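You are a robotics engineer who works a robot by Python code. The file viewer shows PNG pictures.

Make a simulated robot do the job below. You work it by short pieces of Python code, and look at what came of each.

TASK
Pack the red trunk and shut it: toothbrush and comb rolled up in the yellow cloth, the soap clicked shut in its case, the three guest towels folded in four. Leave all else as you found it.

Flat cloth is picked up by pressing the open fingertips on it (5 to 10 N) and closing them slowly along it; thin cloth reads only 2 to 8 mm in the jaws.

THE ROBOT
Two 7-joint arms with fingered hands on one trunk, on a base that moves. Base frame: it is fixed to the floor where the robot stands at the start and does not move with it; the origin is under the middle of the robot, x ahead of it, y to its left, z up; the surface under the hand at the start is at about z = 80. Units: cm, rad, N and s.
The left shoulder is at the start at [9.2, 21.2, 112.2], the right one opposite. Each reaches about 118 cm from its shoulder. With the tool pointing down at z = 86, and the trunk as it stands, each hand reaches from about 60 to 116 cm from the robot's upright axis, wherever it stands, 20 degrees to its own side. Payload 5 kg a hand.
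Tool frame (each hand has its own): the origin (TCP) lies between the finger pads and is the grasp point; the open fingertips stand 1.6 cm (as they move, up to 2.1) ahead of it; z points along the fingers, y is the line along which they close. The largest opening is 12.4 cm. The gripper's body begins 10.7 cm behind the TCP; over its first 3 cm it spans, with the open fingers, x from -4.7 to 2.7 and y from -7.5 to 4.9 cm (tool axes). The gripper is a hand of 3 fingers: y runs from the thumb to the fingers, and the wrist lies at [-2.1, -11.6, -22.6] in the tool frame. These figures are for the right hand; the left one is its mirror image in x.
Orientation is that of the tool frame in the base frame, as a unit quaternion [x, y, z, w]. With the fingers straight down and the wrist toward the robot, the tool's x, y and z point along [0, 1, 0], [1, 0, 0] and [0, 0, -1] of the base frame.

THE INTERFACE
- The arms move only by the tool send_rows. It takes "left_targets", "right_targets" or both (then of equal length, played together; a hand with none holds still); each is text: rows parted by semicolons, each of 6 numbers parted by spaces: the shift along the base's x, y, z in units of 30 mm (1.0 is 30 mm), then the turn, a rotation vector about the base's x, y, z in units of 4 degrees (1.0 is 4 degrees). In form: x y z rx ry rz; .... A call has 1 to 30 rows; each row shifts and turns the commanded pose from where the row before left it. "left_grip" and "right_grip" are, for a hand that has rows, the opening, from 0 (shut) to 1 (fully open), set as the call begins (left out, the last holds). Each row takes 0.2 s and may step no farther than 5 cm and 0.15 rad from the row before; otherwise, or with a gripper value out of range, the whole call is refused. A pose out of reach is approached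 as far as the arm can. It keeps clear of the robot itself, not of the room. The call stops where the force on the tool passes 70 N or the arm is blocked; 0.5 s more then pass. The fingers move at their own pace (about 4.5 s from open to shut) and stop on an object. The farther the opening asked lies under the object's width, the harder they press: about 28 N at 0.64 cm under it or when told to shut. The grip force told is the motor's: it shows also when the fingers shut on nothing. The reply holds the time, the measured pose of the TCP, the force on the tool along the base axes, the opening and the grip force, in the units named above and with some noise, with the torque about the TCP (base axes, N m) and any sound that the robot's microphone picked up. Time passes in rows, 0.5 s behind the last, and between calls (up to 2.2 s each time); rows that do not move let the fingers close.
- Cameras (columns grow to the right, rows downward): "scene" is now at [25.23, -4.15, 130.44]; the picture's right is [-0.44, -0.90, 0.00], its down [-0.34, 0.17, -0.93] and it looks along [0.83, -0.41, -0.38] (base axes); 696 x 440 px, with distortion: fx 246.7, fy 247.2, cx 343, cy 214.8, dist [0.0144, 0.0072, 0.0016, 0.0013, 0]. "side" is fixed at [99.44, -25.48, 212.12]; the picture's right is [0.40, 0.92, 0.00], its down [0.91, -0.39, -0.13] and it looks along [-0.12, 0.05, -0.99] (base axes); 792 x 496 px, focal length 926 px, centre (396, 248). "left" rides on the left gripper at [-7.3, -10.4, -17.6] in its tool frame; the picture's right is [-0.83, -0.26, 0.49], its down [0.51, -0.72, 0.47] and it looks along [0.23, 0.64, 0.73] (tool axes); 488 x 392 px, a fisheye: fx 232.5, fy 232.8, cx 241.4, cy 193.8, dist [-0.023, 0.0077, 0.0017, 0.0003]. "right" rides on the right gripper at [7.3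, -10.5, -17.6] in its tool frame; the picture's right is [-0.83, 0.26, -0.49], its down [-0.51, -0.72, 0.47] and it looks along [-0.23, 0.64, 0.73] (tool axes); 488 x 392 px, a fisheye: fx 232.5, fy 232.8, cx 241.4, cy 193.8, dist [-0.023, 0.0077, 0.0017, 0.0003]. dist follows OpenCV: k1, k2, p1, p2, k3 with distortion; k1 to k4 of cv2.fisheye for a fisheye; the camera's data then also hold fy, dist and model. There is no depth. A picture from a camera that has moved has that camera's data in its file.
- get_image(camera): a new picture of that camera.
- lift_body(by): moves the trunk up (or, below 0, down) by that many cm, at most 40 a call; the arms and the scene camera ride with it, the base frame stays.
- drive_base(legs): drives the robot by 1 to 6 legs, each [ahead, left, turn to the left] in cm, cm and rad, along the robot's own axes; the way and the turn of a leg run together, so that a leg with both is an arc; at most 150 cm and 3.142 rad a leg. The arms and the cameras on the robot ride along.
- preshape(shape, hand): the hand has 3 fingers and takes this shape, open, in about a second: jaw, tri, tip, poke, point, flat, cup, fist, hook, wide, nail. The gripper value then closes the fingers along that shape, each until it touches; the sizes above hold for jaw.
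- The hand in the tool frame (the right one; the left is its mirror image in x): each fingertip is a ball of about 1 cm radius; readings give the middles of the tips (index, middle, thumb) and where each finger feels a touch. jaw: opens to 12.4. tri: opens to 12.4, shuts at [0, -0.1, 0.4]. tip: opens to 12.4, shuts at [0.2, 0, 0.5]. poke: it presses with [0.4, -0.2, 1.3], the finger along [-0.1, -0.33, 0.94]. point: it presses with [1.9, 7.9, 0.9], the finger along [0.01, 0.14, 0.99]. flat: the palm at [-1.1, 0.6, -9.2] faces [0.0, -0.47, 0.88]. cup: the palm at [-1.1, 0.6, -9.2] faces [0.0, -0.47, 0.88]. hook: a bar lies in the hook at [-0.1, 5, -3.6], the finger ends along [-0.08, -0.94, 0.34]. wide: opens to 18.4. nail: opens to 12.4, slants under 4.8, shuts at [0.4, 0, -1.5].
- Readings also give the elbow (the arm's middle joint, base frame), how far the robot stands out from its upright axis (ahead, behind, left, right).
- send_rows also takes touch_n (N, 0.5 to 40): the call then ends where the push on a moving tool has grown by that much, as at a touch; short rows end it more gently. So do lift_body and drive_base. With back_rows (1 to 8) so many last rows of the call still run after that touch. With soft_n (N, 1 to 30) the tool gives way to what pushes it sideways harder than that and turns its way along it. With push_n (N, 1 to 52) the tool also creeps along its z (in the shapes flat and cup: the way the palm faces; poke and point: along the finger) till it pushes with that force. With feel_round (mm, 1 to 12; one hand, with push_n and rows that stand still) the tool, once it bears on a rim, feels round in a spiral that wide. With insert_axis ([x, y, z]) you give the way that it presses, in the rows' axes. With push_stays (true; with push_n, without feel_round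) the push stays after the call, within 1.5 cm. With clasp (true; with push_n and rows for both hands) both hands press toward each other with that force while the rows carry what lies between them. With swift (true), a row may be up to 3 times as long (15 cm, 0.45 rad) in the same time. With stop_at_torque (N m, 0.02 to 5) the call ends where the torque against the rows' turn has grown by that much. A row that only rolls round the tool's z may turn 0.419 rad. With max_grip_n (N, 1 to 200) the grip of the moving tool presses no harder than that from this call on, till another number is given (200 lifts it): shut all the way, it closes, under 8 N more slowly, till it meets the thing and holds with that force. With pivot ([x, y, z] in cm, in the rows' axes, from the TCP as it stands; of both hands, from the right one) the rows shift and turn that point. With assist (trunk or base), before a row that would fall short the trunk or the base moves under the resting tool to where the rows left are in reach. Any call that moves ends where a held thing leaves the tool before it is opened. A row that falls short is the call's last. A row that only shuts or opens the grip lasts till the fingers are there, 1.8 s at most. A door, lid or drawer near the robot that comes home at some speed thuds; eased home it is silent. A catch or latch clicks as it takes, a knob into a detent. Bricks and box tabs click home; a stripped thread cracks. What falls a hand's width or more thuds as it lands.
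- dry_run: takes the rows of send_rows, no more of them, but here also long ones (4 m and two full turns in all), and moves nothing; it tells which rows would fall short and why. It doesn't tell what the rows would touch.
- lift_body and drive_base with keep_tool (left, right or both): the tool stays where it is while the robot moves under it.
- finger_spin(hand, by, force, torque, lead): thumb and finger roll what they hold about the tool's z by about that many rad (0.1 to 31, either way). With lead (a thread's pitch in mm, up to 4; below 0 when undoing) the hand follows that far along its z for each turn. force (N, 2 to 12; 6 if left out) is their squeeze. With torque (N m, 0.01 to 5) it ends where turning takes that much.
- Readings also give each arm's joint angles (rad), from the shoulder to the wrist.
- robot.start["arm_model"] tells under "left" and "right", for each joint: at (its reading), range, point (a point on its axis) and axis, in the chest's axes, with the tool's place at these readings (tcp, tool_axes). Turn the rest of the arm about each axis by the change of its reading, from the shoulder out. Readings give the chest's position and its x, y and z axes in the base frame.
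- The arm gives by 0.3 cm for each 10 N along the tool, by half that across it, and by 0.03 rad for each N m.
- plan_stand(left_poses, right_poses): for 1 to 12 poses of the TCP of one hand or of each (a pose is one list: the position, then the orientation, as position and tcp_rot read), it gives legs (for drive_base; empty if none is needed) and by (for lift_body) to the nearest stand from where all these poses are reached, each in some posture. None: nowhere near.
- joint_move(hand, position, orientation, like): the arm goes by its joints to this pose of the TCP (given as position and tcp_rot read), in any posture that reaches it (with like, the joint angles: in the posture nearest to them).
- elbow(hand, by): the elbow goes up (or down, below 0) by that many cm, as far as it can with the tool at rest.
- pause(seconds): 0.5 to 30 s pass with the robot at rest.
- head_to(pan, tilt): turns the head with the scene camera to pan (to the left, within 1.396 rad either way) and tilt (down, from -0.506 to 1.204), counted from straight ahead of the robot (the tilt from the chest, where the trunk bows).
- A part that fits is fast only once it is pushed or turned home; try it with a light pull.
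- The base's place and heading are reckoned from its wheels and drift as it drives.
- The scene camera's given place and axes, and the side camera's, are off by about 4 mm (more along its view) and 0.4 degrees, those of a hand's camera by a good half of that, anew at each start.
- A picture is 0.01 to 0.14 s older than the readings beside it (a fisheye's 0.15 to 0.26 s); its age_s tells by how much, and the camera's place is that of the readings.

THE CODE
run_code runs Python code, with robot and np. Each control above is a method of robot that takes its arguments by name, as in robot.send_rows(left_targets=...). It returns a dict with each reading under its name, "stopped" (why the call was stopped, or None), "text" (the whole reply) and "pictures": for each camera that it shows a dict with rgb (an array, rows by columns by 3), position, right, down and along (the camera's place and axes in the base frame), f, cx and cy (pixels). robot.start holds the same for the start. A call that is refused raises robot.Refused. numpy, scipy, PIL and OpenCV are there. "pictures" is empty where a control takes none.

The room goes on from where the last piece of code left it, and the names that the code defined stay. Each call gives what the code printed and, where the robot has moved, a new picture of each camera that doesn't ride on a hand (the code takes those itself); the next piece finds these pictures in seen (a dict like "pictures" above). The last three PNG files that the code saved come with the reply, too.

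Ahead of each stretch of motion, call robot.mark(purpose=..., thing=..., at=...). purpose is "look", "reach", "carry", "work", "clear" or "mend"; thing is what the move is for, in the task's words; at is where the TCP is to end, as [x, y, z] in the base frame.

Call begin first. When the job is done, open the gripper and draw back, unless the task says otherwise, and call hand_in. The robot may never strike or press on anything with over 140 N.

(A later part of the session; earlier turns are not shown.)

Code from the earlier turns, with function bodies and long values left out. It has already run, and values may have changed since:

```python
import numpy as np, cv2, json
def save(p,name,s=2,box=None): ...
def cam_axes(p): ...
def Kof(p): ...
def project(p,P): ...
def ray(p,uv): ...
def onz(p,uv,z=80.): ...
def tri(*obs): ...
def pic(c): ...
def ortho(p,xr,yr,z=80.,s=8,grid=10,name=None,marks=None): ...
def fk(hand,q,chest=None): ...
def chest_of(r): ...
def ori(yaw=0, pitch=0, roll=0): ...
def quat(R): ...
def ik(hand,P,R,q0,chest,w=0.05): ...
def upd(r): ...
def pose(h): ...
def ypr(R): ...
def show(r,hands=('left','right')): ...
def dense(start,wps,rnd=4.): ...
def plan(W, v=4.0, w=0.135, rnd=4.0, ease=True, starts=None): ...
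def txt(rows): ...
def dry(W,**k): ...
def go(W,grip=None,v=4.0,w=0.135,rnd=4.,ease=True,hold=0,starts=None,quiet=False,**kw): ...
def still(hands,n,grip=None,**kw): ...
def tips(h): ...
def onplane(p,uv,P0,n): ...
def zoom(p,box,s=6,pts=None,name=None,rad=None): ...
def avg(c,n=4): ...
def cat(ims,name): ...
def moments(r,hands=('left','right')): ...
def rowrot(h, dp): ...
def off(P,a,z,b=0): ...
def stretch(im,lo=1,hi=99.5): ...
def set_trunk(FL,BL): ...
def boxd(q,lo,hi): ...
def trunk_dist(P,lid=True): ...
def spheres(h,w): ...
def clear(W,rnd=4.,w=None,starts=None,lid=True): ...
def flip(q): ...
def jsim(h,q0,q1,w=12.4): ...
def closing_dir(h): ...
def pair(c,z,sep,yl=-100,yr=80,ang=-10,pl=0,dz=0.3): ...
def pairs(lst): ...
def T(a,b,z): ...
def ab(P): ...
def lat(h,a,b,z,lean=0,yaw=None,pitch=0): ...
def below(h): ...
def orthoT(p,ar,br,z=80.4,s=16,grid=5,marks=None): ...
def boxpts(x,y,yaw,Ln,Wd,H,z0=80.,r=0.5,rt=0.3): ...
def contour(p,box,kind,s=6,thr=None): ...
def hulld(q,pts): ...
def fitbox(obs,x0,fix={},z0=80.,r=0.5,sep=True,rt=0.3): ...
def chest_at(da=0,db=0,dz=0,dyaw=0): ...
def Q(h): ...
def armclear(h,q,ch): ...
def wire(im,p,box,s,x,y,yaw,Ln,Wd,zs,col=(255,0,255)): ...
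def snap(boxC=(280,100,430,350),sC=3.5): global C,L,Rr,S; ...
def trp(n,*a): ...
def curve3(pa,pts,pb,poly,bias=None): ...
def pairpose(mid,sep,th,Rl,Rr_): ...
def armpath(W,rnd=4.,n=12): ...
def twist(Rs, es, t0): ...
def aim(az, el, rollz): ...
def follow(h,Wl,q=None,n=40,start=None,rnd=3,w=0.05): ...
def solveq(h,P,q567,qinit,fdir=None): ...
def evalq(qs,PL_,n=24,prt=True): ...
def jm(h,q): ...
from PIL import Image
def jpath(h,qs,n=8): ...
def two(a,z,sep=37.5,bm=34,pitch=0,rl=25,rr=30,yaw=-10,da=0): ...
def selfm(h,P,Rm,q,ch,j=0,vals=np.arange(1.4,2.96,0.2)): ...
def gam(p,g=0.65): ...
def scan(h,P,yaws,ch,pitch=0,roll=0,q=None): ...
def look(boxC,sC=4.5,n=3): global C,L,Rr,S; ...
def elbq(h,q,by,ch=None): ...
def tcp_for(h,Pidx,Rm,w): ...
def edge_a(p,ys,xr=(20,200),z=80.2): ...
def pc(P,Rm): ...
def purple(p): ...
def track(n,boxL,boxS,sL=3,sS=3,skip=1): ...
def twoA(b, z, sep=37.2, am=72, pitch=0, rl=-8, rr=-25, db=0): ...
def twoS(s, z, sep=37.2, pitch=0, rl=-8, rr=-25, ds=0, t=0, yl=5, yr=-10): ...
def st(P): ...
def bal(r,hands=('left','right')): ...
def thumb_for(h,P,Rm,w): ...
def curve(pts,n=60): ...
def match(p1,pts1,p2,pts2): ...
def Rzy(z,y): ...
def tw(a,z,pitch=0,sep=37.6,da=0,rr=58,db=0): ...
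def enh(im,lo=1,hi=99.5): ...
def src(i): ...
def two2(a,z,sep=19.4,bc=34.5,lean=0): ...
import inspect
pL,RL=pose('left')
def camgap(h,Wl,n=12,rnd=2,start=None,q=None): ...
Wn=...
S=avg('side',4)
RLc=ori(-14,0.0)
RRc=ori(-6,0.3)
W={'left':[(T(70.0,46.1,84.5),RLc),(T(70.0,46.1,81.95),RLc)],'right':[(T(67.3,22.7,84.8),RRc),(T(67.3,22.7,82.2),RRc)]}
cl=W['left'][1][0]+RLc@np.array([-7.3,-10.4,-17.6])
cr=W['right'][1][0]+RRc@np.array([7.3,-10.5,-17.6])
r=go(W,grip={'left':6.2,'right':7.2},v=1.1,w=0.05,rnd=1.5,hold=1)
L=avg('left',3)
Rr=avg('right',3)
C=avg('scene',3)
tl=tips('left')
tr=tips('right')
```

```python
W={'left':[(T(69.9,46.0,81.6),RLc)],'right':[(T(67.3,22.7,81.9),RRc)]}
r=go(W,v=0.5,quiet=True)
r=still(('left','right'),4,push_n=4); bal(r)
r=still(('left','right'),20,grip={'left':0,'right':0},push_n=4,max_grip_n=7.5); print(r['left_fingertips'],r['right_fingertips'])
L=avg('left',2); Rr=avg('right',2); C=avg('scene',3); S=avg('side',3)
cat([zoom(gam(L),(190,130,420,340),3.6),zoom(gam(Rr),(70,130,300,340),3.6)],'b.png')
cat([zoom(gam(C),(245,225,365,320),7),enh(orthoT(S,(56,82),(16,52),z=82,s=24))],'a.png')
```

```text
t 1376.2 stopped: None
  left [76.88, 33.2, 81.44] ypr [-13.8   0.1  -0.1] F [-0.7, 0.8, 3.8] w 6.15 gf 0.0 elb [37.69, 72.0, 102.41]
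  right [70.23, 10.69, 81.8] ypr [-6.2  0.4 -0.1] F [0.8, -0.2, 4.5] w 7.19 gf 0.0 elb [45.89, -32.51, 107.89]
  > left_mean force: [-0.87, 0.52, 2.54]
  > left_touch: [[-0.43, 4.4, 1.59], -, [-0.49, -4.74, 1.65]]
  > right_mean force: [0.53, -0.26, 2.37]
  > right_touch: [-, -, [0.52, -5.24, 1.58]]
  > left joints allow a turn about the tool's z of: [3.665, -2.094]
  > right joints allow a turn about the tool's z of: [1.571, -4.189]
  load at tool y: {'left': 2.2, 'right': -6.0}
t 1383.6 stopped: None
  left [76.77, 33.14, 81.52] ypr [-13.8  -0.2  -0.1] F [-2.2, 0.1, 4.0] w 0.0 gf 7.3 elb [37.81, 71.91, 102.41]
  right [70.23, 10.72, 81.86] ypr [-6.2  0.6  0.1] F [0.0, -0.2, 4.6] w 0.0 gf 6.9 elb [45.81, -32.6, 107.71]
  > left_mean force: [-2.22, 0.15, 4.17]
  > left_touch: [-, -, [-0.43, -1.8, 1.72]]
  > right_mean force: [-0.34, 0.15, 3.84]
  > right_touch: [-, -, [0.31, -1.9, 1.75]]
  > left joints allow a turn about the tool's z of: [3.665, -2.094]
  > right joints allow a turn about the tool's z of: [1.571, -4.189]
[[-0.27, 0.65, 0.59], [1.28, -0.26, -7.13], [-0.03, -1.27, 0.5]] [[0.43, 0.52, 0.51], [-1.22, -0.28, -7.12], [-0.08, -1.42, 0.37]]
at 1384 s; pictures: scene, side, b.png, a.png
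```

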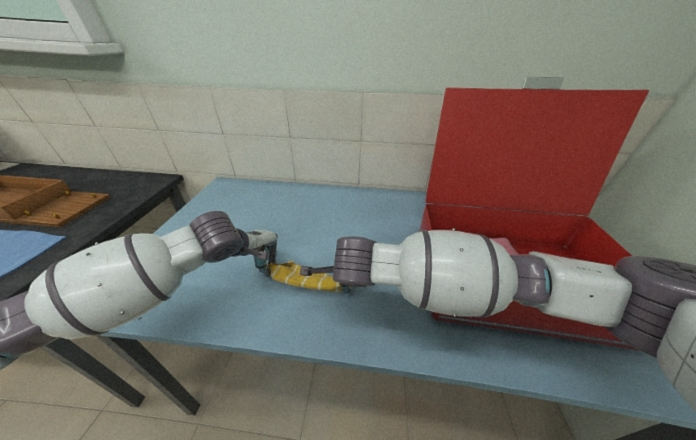

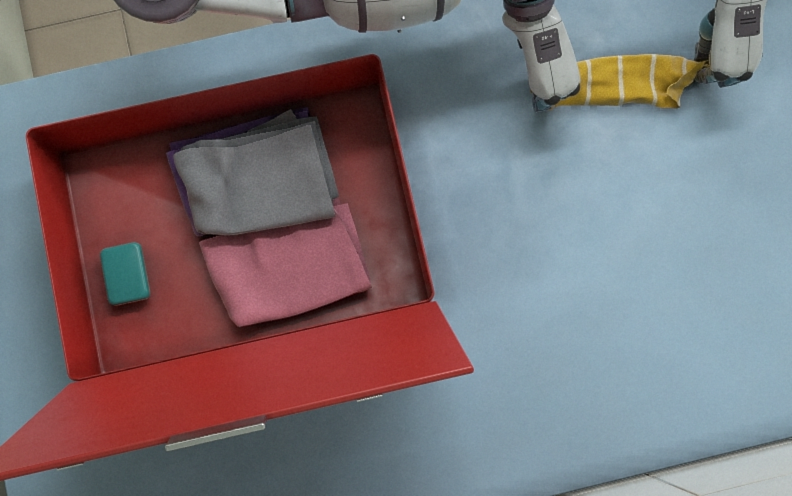

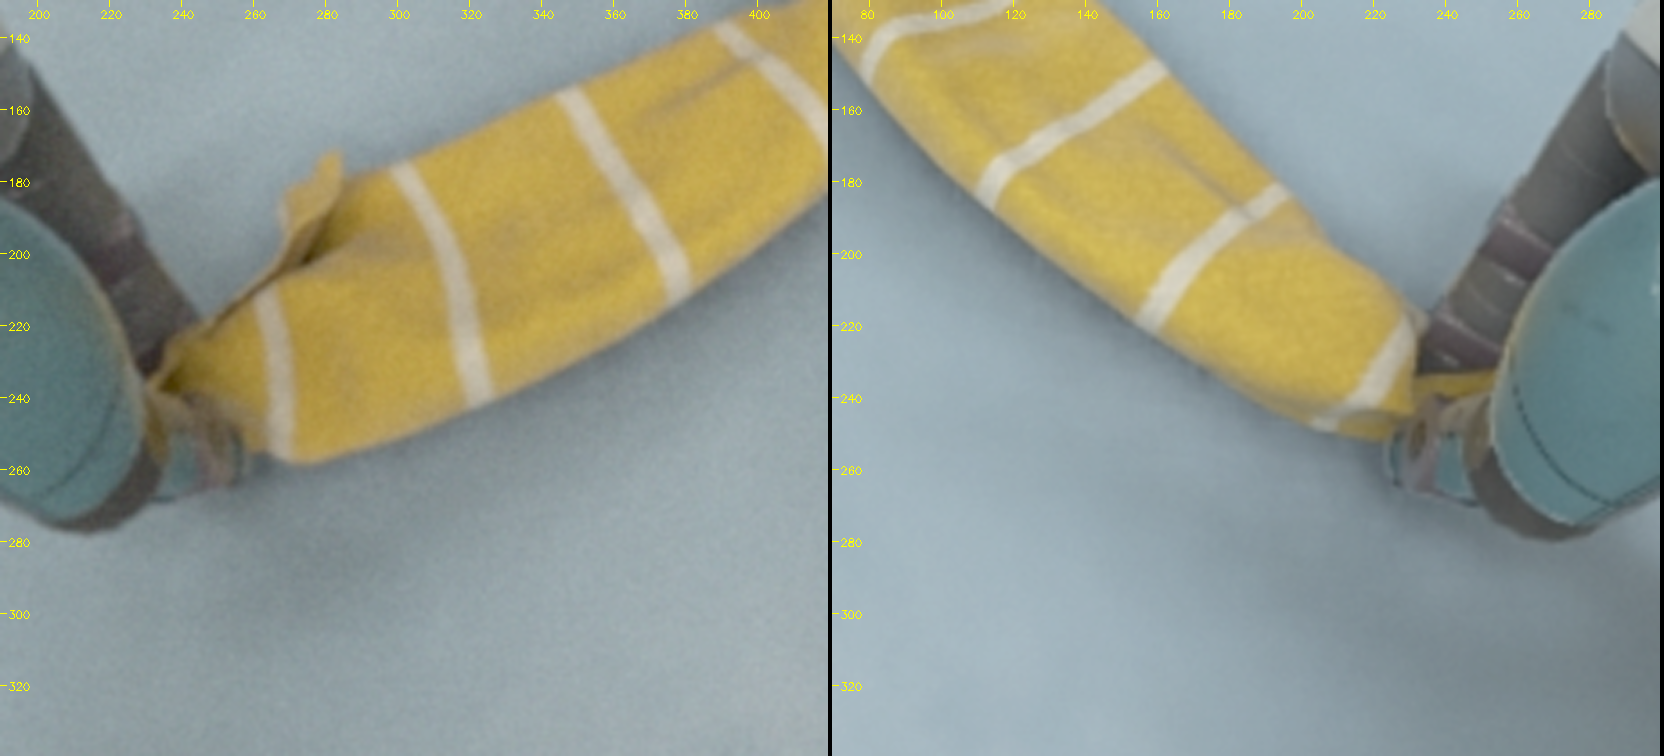

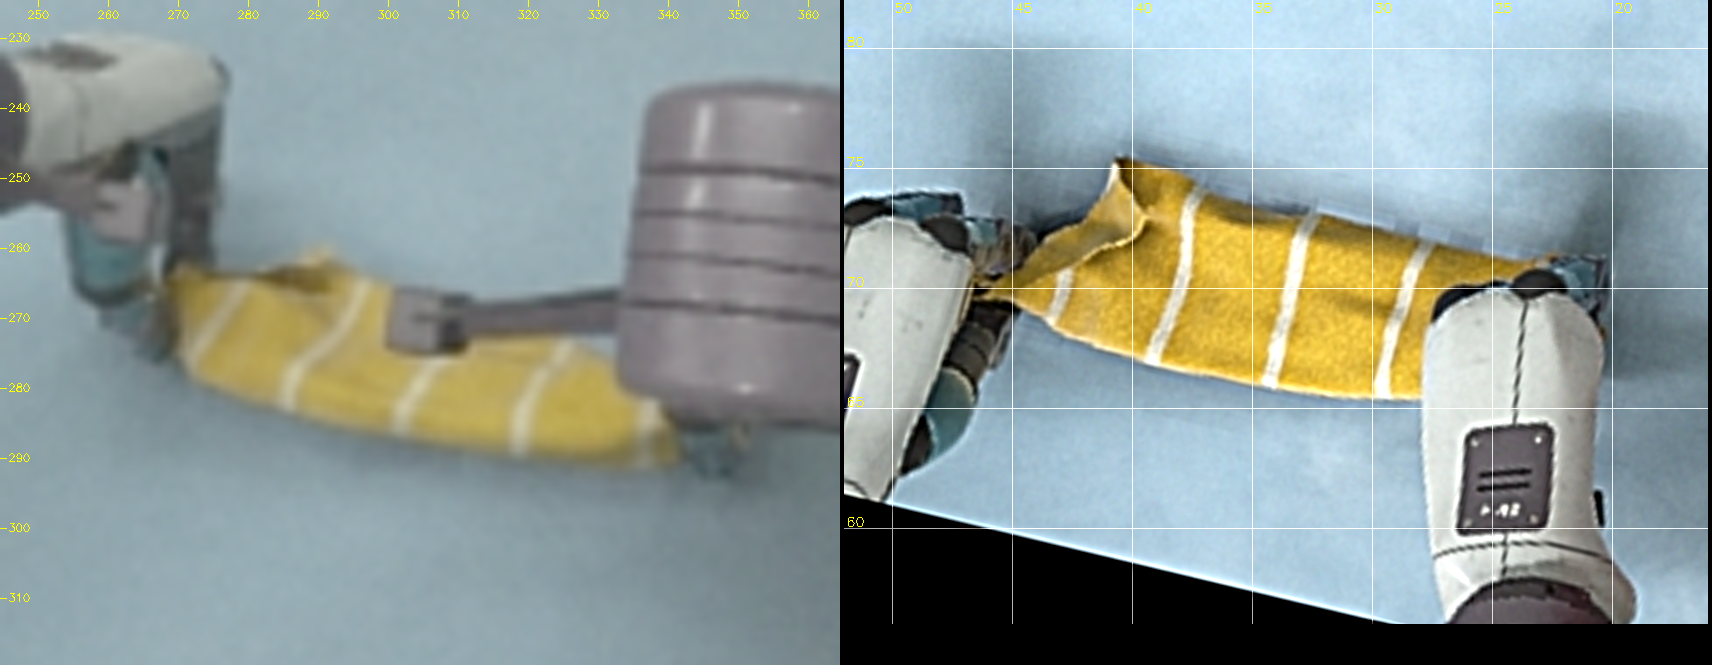

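```python
robot.mark(purpose='carry',thing='yellow roll with toothbrush and comb',at=T(85,-31.5,84).tolist())
r=still(('left','right'),2,grip={'left':0,'right':0},max_grip_n=12)
W={'left':[(T(69.9,45.7,85.5),RLc)],'right':[(T(67.5,23.0,85.8),RRc)]}
r=go(W,v=0.8,hold=1); print(r['left_fingertips'],r['right_fingertips'])
L=avg('left',2); Rr=avg('right',2); C=avg('scene',3); S=avg('side',3)
cat([zoom(gam(L),(190,110,450,340),3.2),zoom(gam(Rr),(40,110,300,340),3.2)],'b.png')
cat([zoom(gam(C),(245,225,365,320),7),enh(orthoT(S,(56,82),(16,52),z=85,s=24))],'a.png')
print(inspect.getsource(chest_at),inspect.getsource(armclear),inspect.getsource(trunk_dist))
```

```text
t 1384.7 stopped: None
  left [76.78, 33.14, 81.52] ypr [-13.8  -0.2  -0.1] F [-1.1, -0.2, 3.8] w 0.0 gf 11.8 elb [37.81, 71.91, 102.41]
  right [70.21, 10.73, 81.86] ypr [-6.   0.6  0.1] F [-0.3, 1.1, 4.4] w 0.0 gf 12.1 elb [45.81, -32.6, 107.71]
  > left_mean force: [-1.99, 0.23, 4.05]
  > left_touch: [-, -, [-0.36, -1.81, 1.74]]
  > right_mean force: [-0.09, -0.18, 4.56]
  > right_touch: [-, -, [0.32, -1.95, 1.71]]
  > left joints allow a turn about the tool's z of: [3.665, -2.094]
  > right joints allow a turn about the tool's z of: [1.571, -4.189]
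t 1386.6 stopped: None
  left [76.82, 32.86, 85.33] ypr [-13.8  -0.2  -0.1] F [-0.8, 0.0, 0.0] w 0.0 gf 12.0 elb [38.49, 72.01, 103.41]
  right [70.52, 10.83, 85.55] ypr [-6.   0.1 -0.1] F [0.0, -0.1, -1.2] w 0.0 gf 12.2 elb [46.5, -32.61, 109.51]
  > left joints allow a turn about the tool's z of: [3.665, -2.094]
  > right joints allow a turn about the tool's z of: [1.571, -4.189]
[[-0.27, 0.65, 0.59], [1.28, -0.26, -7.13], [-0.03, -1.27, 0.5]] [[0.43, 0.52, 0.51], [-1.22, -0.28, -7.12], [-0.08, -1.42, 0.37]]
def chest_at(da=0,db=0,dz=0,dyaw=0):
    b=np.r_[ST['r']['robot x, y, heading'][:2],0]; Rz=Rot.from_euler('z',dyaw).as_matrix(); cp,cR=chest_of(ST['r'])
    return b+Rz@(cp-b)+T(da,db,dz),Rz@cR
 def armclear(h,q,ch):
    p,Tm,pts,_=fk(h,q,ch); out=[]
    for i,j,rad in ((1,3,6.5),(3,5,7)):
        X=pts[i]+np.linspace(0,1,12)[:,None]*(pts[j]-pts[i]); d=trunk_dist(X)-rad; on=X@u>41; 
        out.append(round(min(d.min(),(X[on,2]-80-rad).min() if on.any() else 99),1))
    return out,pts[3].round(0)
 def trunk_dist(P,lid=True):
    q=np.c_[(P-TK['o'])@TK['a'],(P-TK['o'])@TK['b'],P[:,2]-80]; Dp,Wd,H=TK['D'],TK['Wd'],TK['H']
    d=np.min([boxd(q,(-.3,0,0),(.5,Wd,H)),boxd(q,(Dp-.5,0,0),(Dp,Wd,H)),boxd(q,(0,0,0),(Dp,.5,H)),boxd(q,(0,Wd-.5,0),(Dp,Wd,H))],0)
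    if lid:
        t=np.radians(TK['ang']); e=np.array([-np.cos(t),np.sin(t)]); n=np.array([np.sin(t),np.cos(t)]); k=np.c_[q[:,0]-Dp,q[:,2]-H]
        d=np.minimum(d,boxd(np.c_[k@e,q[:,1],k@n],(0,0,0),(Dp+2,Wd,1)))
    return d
at 1387 s; pictures: scene, side, b.png, a.png
```

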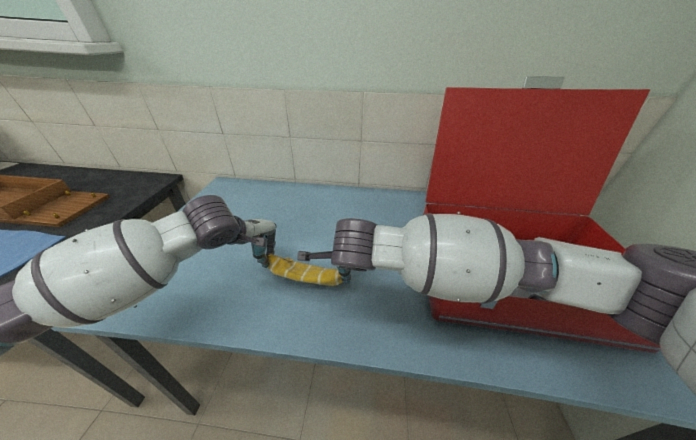

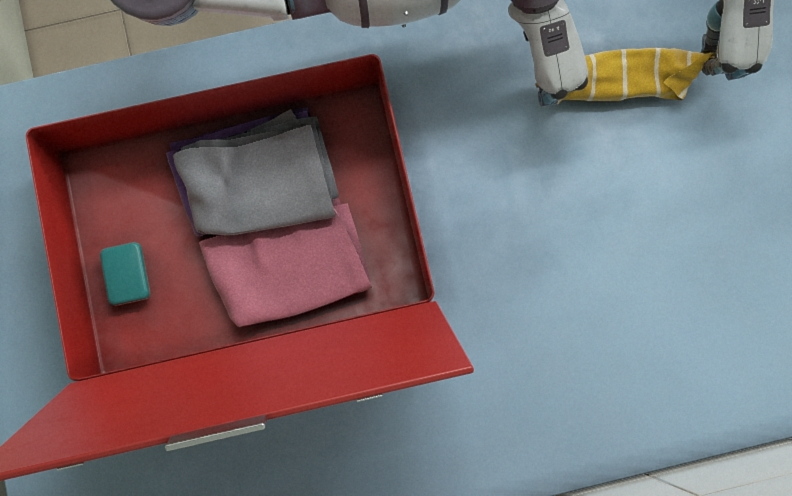

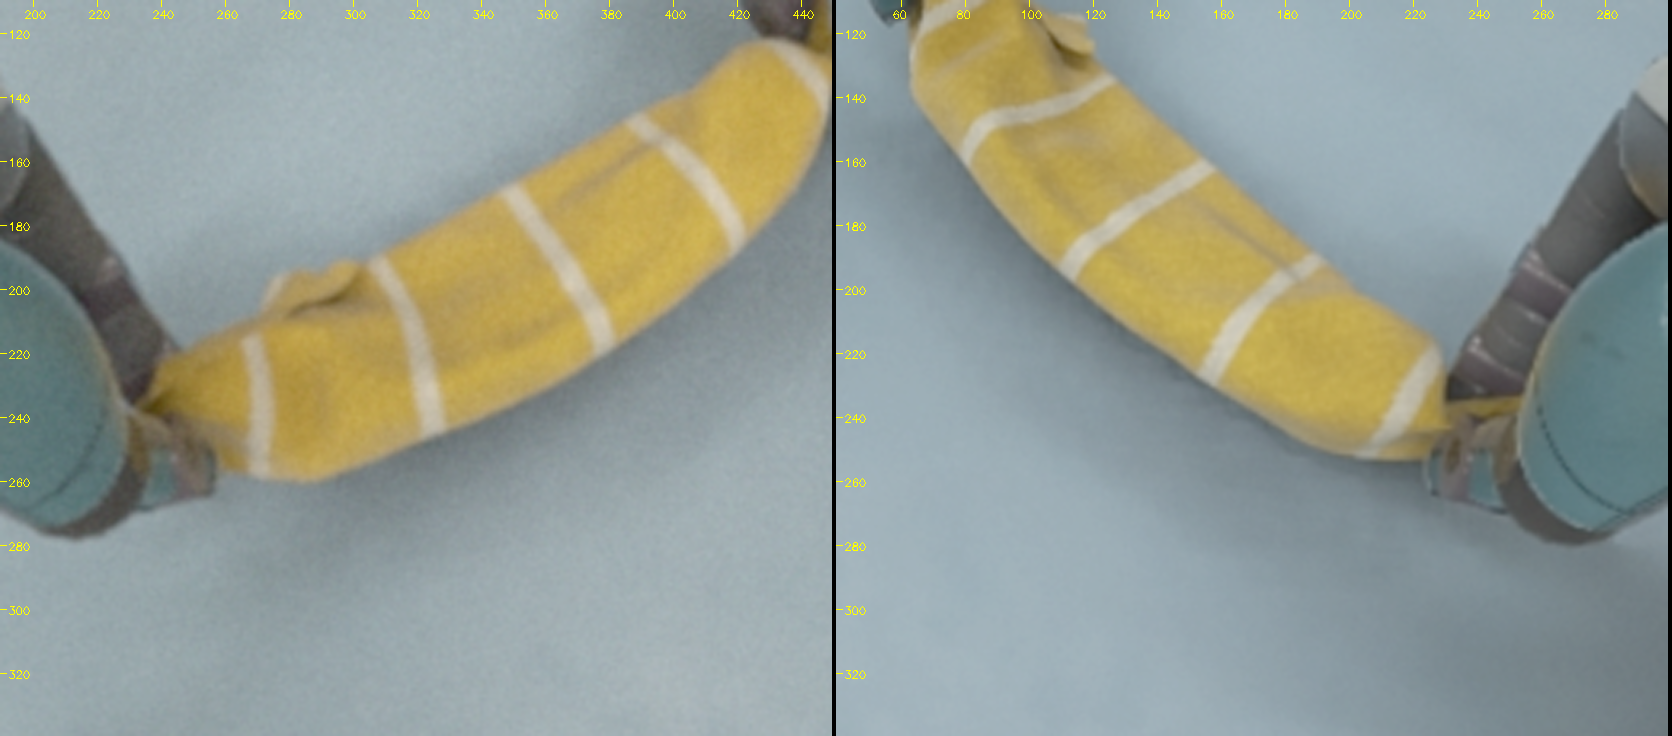

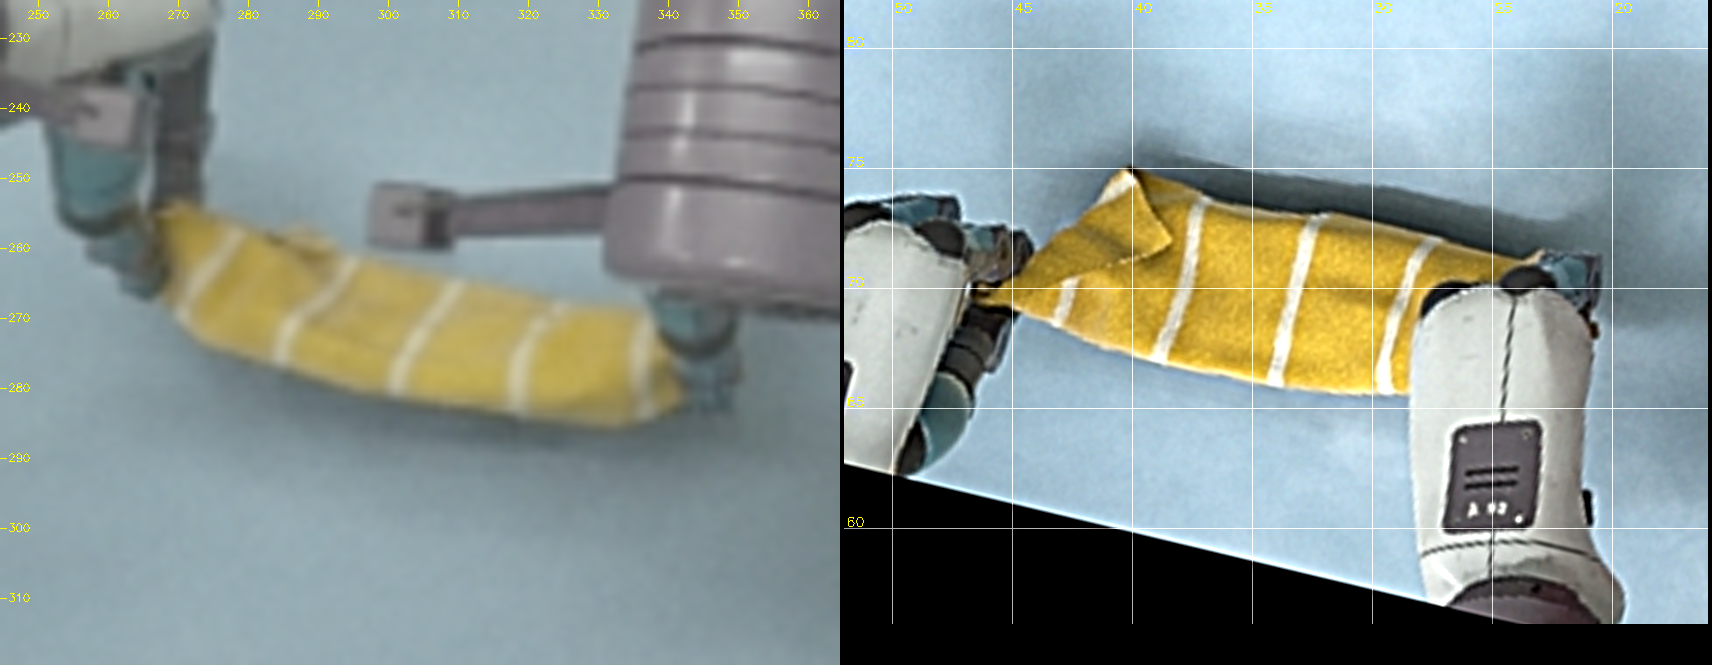

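```python
def simarm(h,poses,ch,q0=None):
    q=Q(h) if q0 is None else q0; out=[]
    for p,Rm in poses:
        q,e=ik(h,p,Rm,q,ch,0.05); pts=fk(h,q,ch)[2]; out.append((round(float(e),1),armclear(h,q,ch)[0],ab(pts[3]).tolist(),round(float(pts[3][2])),q[[3,5]].round(2).tolist()))
    return out
RLt=ori(-10,0); RRt=ori(-2,0)
for da,db in ((0,0),(0,-12),(0,-20),(0,-28),(6,-12),(6,-20),(6,-28)):
    ch=chest_at(da,db); print(da,db)
    for h,b0,b1,Rm in (('left',45.7,-8.6,RLt),('right',23,-31.4,RRt)):
        P=[(T(70+(85-70)*k,(b0+db)*(1-k)+b1*k,100),Rm) for k in np.linspace(0,1,8)]+[(T(85,b1,z),Rm) for z in (95,90,84)]
        o=simarm(h,P,ch); print('  ',h,o[7],o[-1])
```

```text
0 0
   left (0.0, [np.float64(31.3), np.float64(21.3)], [55.5, 33.8], 118, [1.25, -1.47]) (0.0, [np.float64(23.2), np.float64(7.3)], [53.9, 33.2], 110, [1.18, -1.31])
   right (0.0, [np.float64(32.0), np.float64(20.2)], [31.4, -47.5], 119, [1.54, -1.03]) (0.0, [np.float64(28.7), np.float64(9.2)], [31.8, -46.7], 115, [1.48, -0.77])
0 -12
   left (0.0, [np.float64(27.5), np.float64(20.8)], [54.5, 32.7], 114, [1.48, -1.53]) (0.0, [np.float64(19.7), np.float64(6.8)], [52.3, 32.5], 106, [1.41, -1.35])
   right (0.0, [np.float64(29.9), np.float64(20.2)], [35.5, -57.1], 119, [1.68, -1.09]) (0.0, [np.float64(26.2), np.float64(9.0)], [35.5, -56.2], 113, [1.62, -0.86])
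0 -20
   left (0.0, [np.float64(25.8), np.float64(20.1)], [52.6, 31.3], 112, [1.58, -1.53]) (0.0, [np.float64(18.2), np.float64(6.5)], [50.1, 31.2], 105, [1.52, -1.35])
   right (0.0, [np.float64(29.2), np.float64(20.2)], [39.2, -62.4], 118, [1.73, -1.15]) (0.0, [np.float64(25.2), np.float64(8.9)], [38.8, -61.6], 112, [1.67, -0.94])
0 -28
   left (0.0, [np.float64(22.3), np.float64(18.3)], [49.7, 28.3], 109, [1.66, -1.56]) (0.0, [np.float64(15.1), np.float64(5.8)], [46.5, 28.4], 102, [1.6, -1.36])
   right (0.0, [np.float64(28.9), np.float64(20.2)], [43.2, -66.7], 118, [1.75, -1.22]) (0.0, [np.float64(24.6), np.float64(8.6)], [42.4, -66.0], 111, [1.69, -1.02])
6 -12
   left (0.0, [np.float64(25.7), np.float64(20.4)], [59.8, 34.4], 112, [1.66, -1.63]) (0.0, [np.float64(17.9), np.float64(6.5)], [57.2, 34.7], 104, [1.6, -1.46])
   right (0.0, [np.float64(30.3), np.float64(20.2)], [37.1, -59.7], 119, [1.85, -1.1]) (0.0, [np.float64(26.6), np.float64(9.5)], [37.4, -58.9], 115, [1.79, -0.86])
6 -20
   left (0.0, [np.float64(24.1), np.float64(19.7)], [57.5, 33.1], 111, [1.76, -1.63]) (0.0, [np.float64(16.5), np.float64(6.2)], [54.5, 33.5], 103, [1.7, -1.45])
   right (0.0, [np.float64(29.5), np.float64(20.2)], [41.5, -65.1], 119, [1.91, -1.17]) (0.0, [np.float64(25.6), np.float64(9.3)], [41.2, -64.4], 113, [1.84, -0.96])
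6 -28
   left (0.0, [np.float64(19.4), np.float64(17.4)], [53.9, 29.7], 106, [1.84, -1.67]) (0.0, [np.float64(12.4), np.float64(5.3)], [49.9, 30.3], 99, [1.78, -1.46])
   right (0.0, [np.float64(29.0), np.float64(20.2)], [46.2, -69.5], 118, [1.93, -1.25]) (0.0, [np.float64(25.1), np.float64(8.6)], [45.5, -68.8], 112, [1.87, -1.06])
at 1387 s; pictures: none, as the robot has not moved
```

```python
def two(ac,bc,z,ang=0,sep=22.8,yl=-10,yr=-2,pitch=0):
    d=np.array([np.sin(np.radians(ang)),np.cos(np.radians(ang))])*sep/2
    return (T(ac+d[0],bc+d[1],z),ori(yl,pitch)),(T(ac-d[0],bc-d[1],z+0.3),ori(yr,pitch))
print(np.linalg.norm(pose('left')[0]-pose('right')[0]), ab(pose('left')[0]),ab(pose('right')[0]))
path=[two(70,33,93,6,yl=-14,yr=-6),two(74,24,100,5,yl=-16,yr=-6),two(81,-4,100.5,2,yl=-20,yr=-8),two(84,-19,100,0,yl=-21,yr=-9),two(84.3,-20,92,0,yl=-21,yr=-9),two(85,-20,84.5,0,yl=-21,yr=-9)]
Wc={'left':[p[0] for p in path],'right':[p[1] for p in path]}
print(clear(Wc,w=0,rnd=4),armpath(Wc)); d=dry(Wc,v=3,rnd=4); print(follow('left',Wc['left'],n=7).round(2)); print(follow('right',Wc['right'],n=7).round(2))
for h in Wc: print(camgap(h,Wc[h]))
```

```text
22.914172470329362 [69.9 45.7] [67.6 22.9]
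{'left': (3.7, 11, 6.0), 'right': (3.4, 6, 5.96)} {'left': (7.4, np.float64(6.0), 0.0, [59.0, 25.0, 108.0], [1.7, -0.0, -1.4, 1.2, 0.7, -1.2, 1.1]), 'right': (9.9, np.float64(6.0), 0.0, [23.0, -52.0, 115.0], [1.7, 1.2, -1.4, 1.5, 1.1, -0.8, 0.5])}
28 rows: every row is in reach
left fingertips at the last pose, as now bent (base frame): [[82.8, -23.7, 83.9], [82.4, -21.9, 91.6], [81.0, -22.7, 84.0]]
right fingertips at the last pose, as now bent (base frame): [[79.0, -45.4, 84.3], [77.8, -46.8, 91.9], [76.9, -45.6, 84.4]]
[[  0.     1.18   1.03  -0.83   2.05   0.74  -1.23   0.77   0.    38.5   72.02 103.42]
 [  1.     1.3    0.99  -0.8    2.06   0.82  -1.36   0.76   0.    41.65  70.48 104.86]
 [  2.     1.49   0.78  -0.85   2.     0.83  -1.54   0.78   0.    49.55  62.73 105.2 ]
 [  3.     1.8    0.31  -1.23   1.65   0.79  -1.5    1.     0.    60.67  40.69 111.94]
 [  4.     1.87   0.03  -1.32   1.35   0.77  -1.42   1.02   0.    60.7   27.04 114.28]
 [  5.     1.8    0.    -1.37   1.28   0.71  -1.34   1.04   0.    59.67  25.64 110.81]
 [  6.     1.72  -0.01  -1.42   1.21   0.65  -1.24   1.05   0.    58.48  25.05 107.34]]
[[  0.     1.75   0.52  -1.56   2.02   0.62  -1.51   1.5    0.    46.51 -32.6  109.46]
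 [  1.     1.84   0.55  -1.48   2.05   0.75  -1.55   1.44   0.    46.58 -34.18 113.49]
 [  2.     1.91   0.72  -1.4    2.05   0.89  -1.49   1.27   0.    42.06 -40.4  117.55]
 [  3.     1.89   1.12  -1.34   1.85   1.08  -1.19   0.79   0.    26.27 -50.97 119.37]
 [  4.     1.86   1.21  -1.32   1.63   1.21  -1.05   0.49   0.    22.2  -52.41 119.54]
 [  5.     1.78   1.2   -1.36   1.58   1.18  -0.93   0.49   0.    22.12 -52.27 117.66]
 [  6.     1.7    1.17  -1.4    1.52   1.13  -0.81   0.51   0.    23.27 -51.59 115.31]]
[10.7 10.7 10.7 10.7 10.7 10.7 10.7 10.7 10.7 10.7 10.7 10.7]
[10.7 10.7 10.7 10.7 10.7 10.7 10.7 10.7 10.7 10.7 10.7 10.7]
at 1390 s; pictures: scene, side
```

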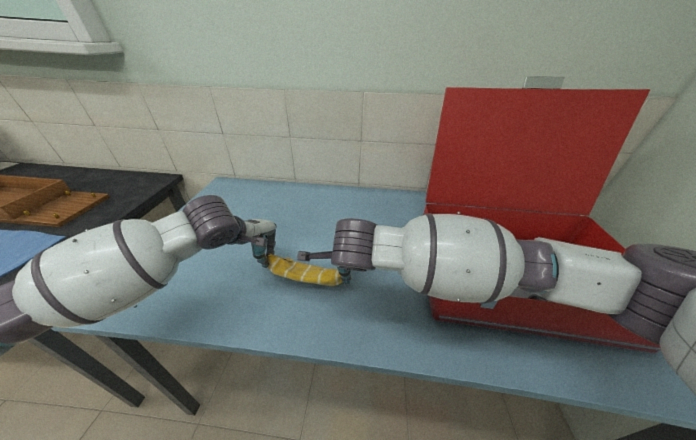

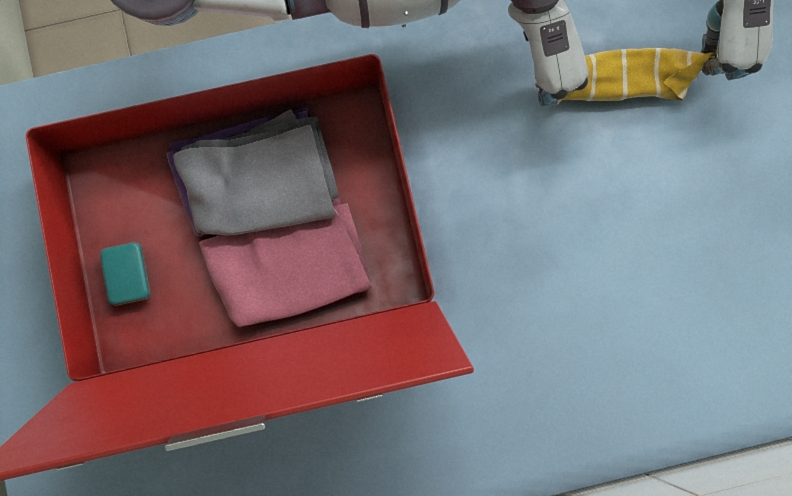

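```python
S=avg('side',4); Image.fromarray(enh(orthoT(S,(58,98),(-50,3),z=82,s=20))).save('c.png')
kw=dict(sep=22.5)
path=[two(70,33,93,6,yl=-14,yr=-6,**kw),two(74,24,100,5,yl=-16,yr=-6,**kw),two(81,-4,100.5,2,yl=-20,yr=-8,**kw),two(83.8,-19,99.5,1,yl=-21,yr=-9,**kw),two(84.2,-19.7,89.5,1,yl=-21,yr=-9,**kw)]
Wc={'left':[p[0] for p in path],'right':[p[1] for p in path]}
o=plan(Wc,2.2,0.1,5); pl=pose('left')[0]+np.cumsum(o['left'][:,:3]*3,0); pr=pose('right')[0]+np.cumsum(o['right'][:,:3]*3,0); print(np.linalg.norm(pl-pr,axis=1).round(1))
robot.mark(purpose='carry',thing='yellow roll with toothbrush and comb',at=T(85,-31,84.5).tolist())
r=go(Wc,v=2.2,w=0.1,rnd=5,hold=1)
L=avg('left',2); Rr=avg('right',2); C=avg('scene',3); S=avg('side',3)
cat([zoom(gam(L),(170,80,470,360),2.8),zoom(gam(Rr),(20,80,320,360),2.8)],'b.png')
cat([enh(orthoT(S,(66,98),(-42,3),z=86,s=22))],'a.png')
```

```text
[22.9 22.8 22.7 22.6 22.5 22.5 22.5 22.5 22.5 22.5 22.5 22.5 22.5 22.5 22.5 22.5 22.5 22.5 22.5 22.5 22.5 22.5 22.5 22.5 22.5 22.5 22.5 22.5 22.5 22.5 22.5 22.5 22.5 22.5 22.5]
t 1400.3 stopped: None
  left [81.62, -22.88, 89.49] ypr [-21.2   0.5   0.1] F [-0.9, 0.4, 0.0] w 0.0 gf 11.6 elb [57.59, 24.92, 105.22]
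  right [77.3, -45.02, 89.84] ypr [-9.1  0.3 -0.2] F [0.2, 0.1, -1.1] w 0.0 gf 11.9 elb [22.0, -52.2, 117.0]
  > left joints allow a turn about the tool's z of: [1.745, -1.222]
  > right joints allow a turn about the tool's z of: [2.793, -2.967]
at 1401 s; pictures: scene, side, c.png, b.png, a.png
```

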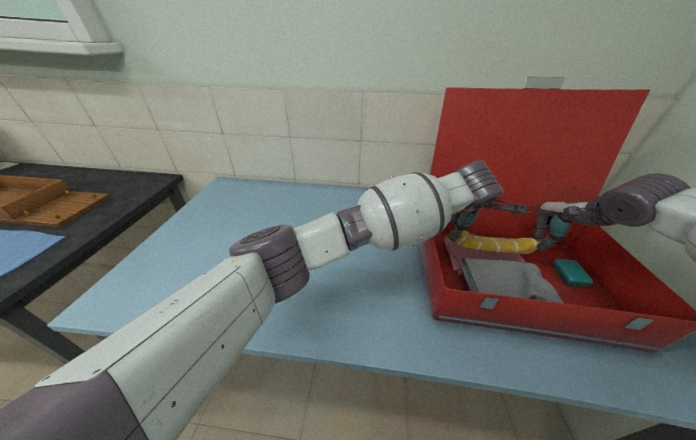

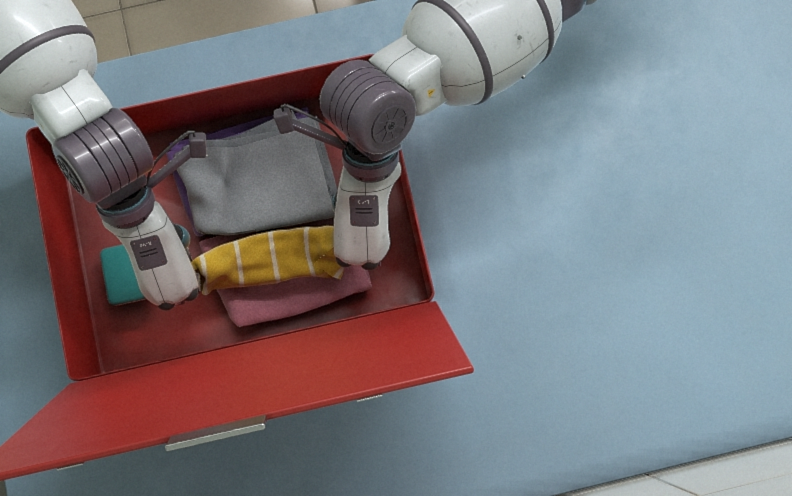

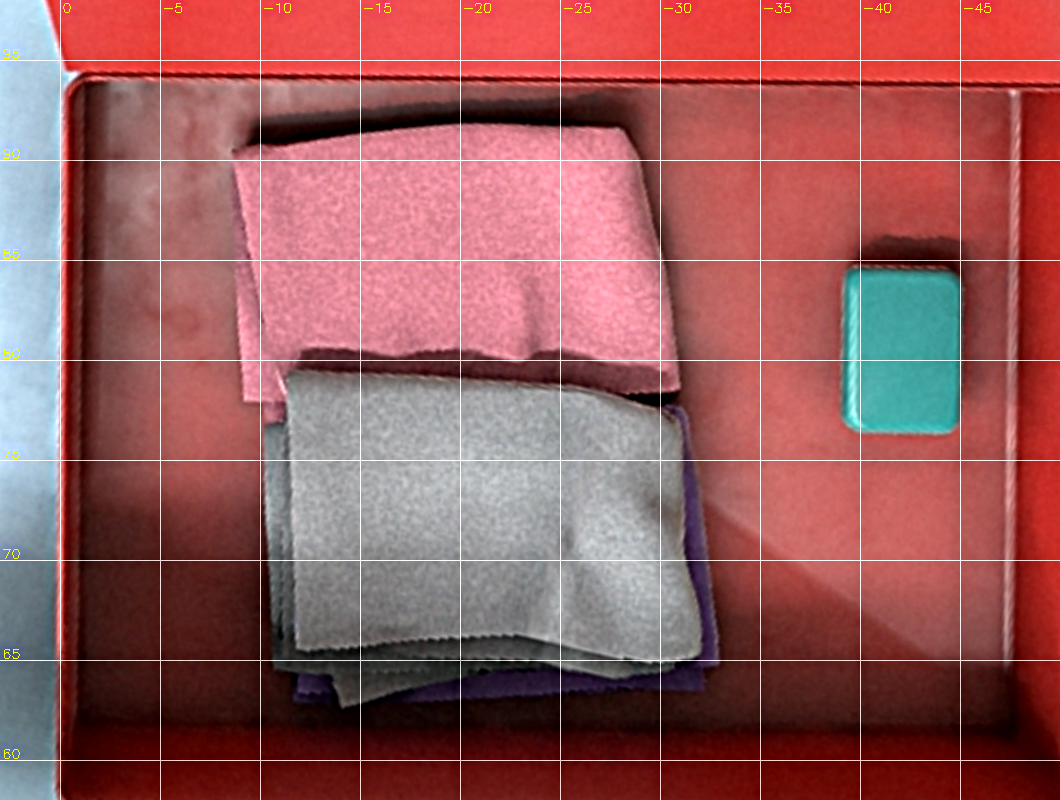

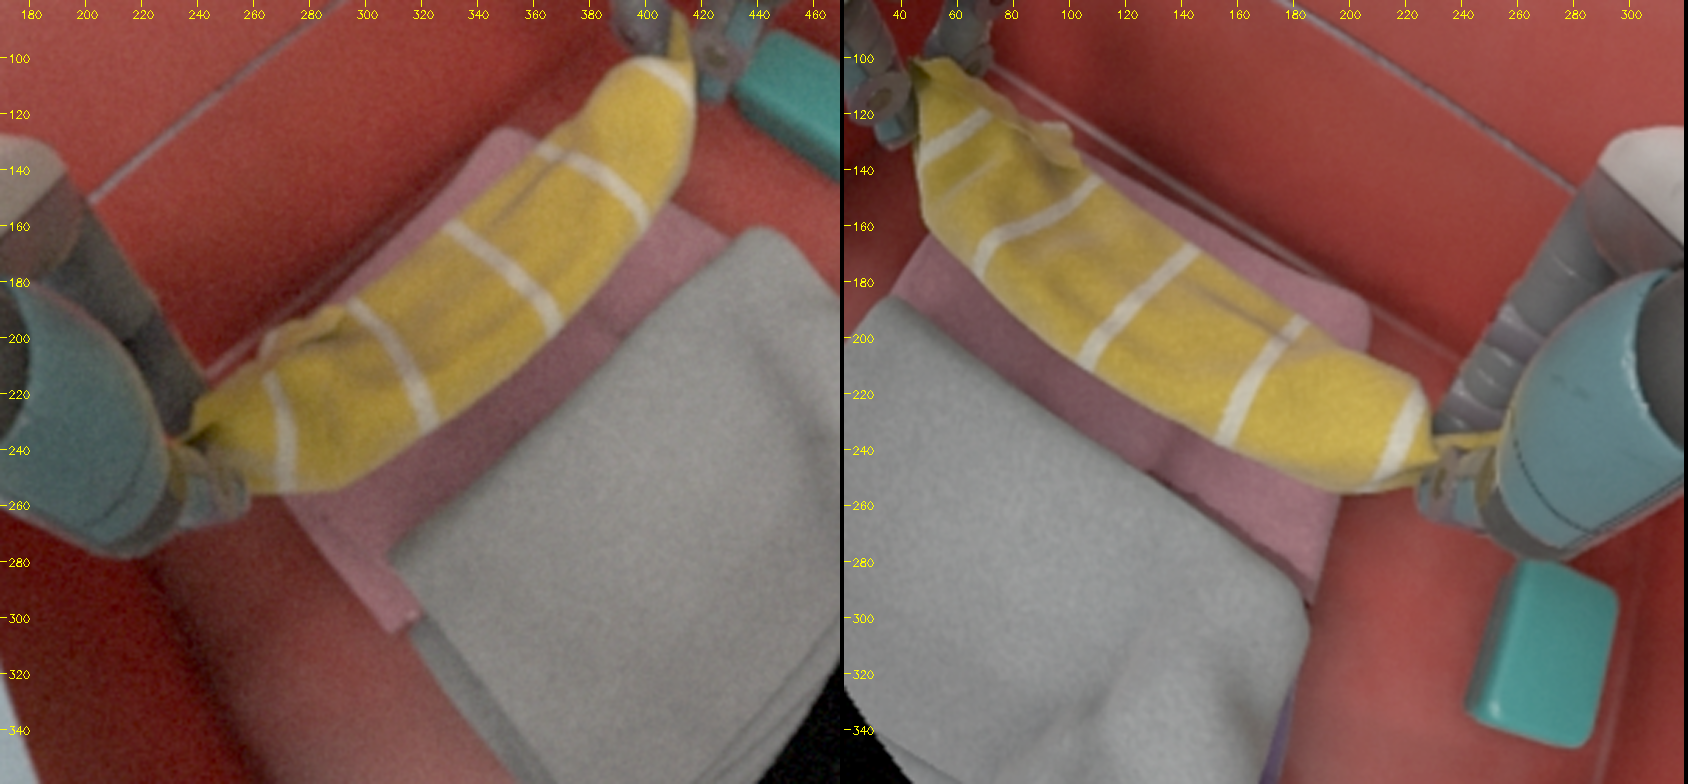

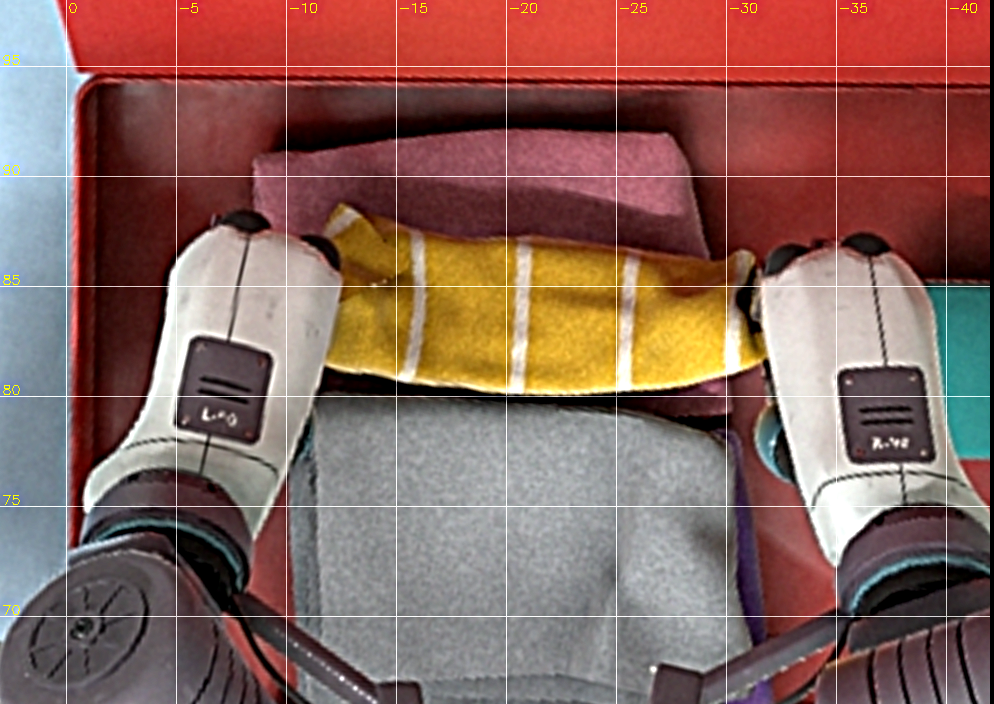

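```python
path=[two(84.3,-19.3,85.6,0.5,yl=-21,yr=-9,**kw),two(84.9,-19.2,84.4,0,yl=-21,yr=-9,**kw),two(86.0,-19.2,84.0,0,yl=-21,yr=-9,**kw)]
Wc={'left':[p[0] for p in path],'right':[p[1] for p in path]}
print(clear(Wc,w=4,rnd=1),armpath(Wc))
robot.mark(purpose='carry',thing='yellow roll with toothbrush and comb',at=T(86,-30.4,84.3).tolist())
r=go(Wc,v=0.55,rnd=0.8,touch_n=3)
L=avg('left',2); Rr=avg('right',2); C=avg('scene',3); S=avg('side',3)
cat([zoom(gam(L),(170,80,470,360),2.8),zoom(gam(Rr),(20,80,320,360),2.8)],'b.png')
cat([zoom(gam(C),(435,200,585,290),6),enh(orthoT(S,(70,98),(-40,0),z=84,s=20))],'a.png')
```

```text
{'left': (0.8, 6, 3.0), 'right': (0.4, 6, 3.0)} {'left': (6.6, np.float64(3.0), 0.0, [57.0, 24.0, 103.0], [1.6, -0.0, -1.3, 1.2, 0.5, -1.3, 0.9]), 'right': (9.6, np.float64(3.0), 0.0, [24.0, -51.0, 115.0], [1.7, 1.1, -1.4, 1.5, 1.1, -0.8, 0.5])}
t 1404.6 stopped: None
  left [83.29, -22.81, 84.06] ypr [-21.2  -0.    0. ] F [-1.3, 0.5, 0.3] w 0.0 gf 12.1 elb [57.49, 24.68, 104.91]
  right [79.43, -44.91, 84.31] ypr [-9.1 -0.3  0.3] F [-0.1, -0.2, -1.0] w 0.0 gf 12.2 elb [24.61, -51.09, 115.09]
  > left joints allow a turn about the tool's z of: [1.571, -1.222]
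  > right joints allow a turn about the tool's z of: [2.967, -1.92]
at 1405 s; pictures: scene, side, b.png, a.png
```

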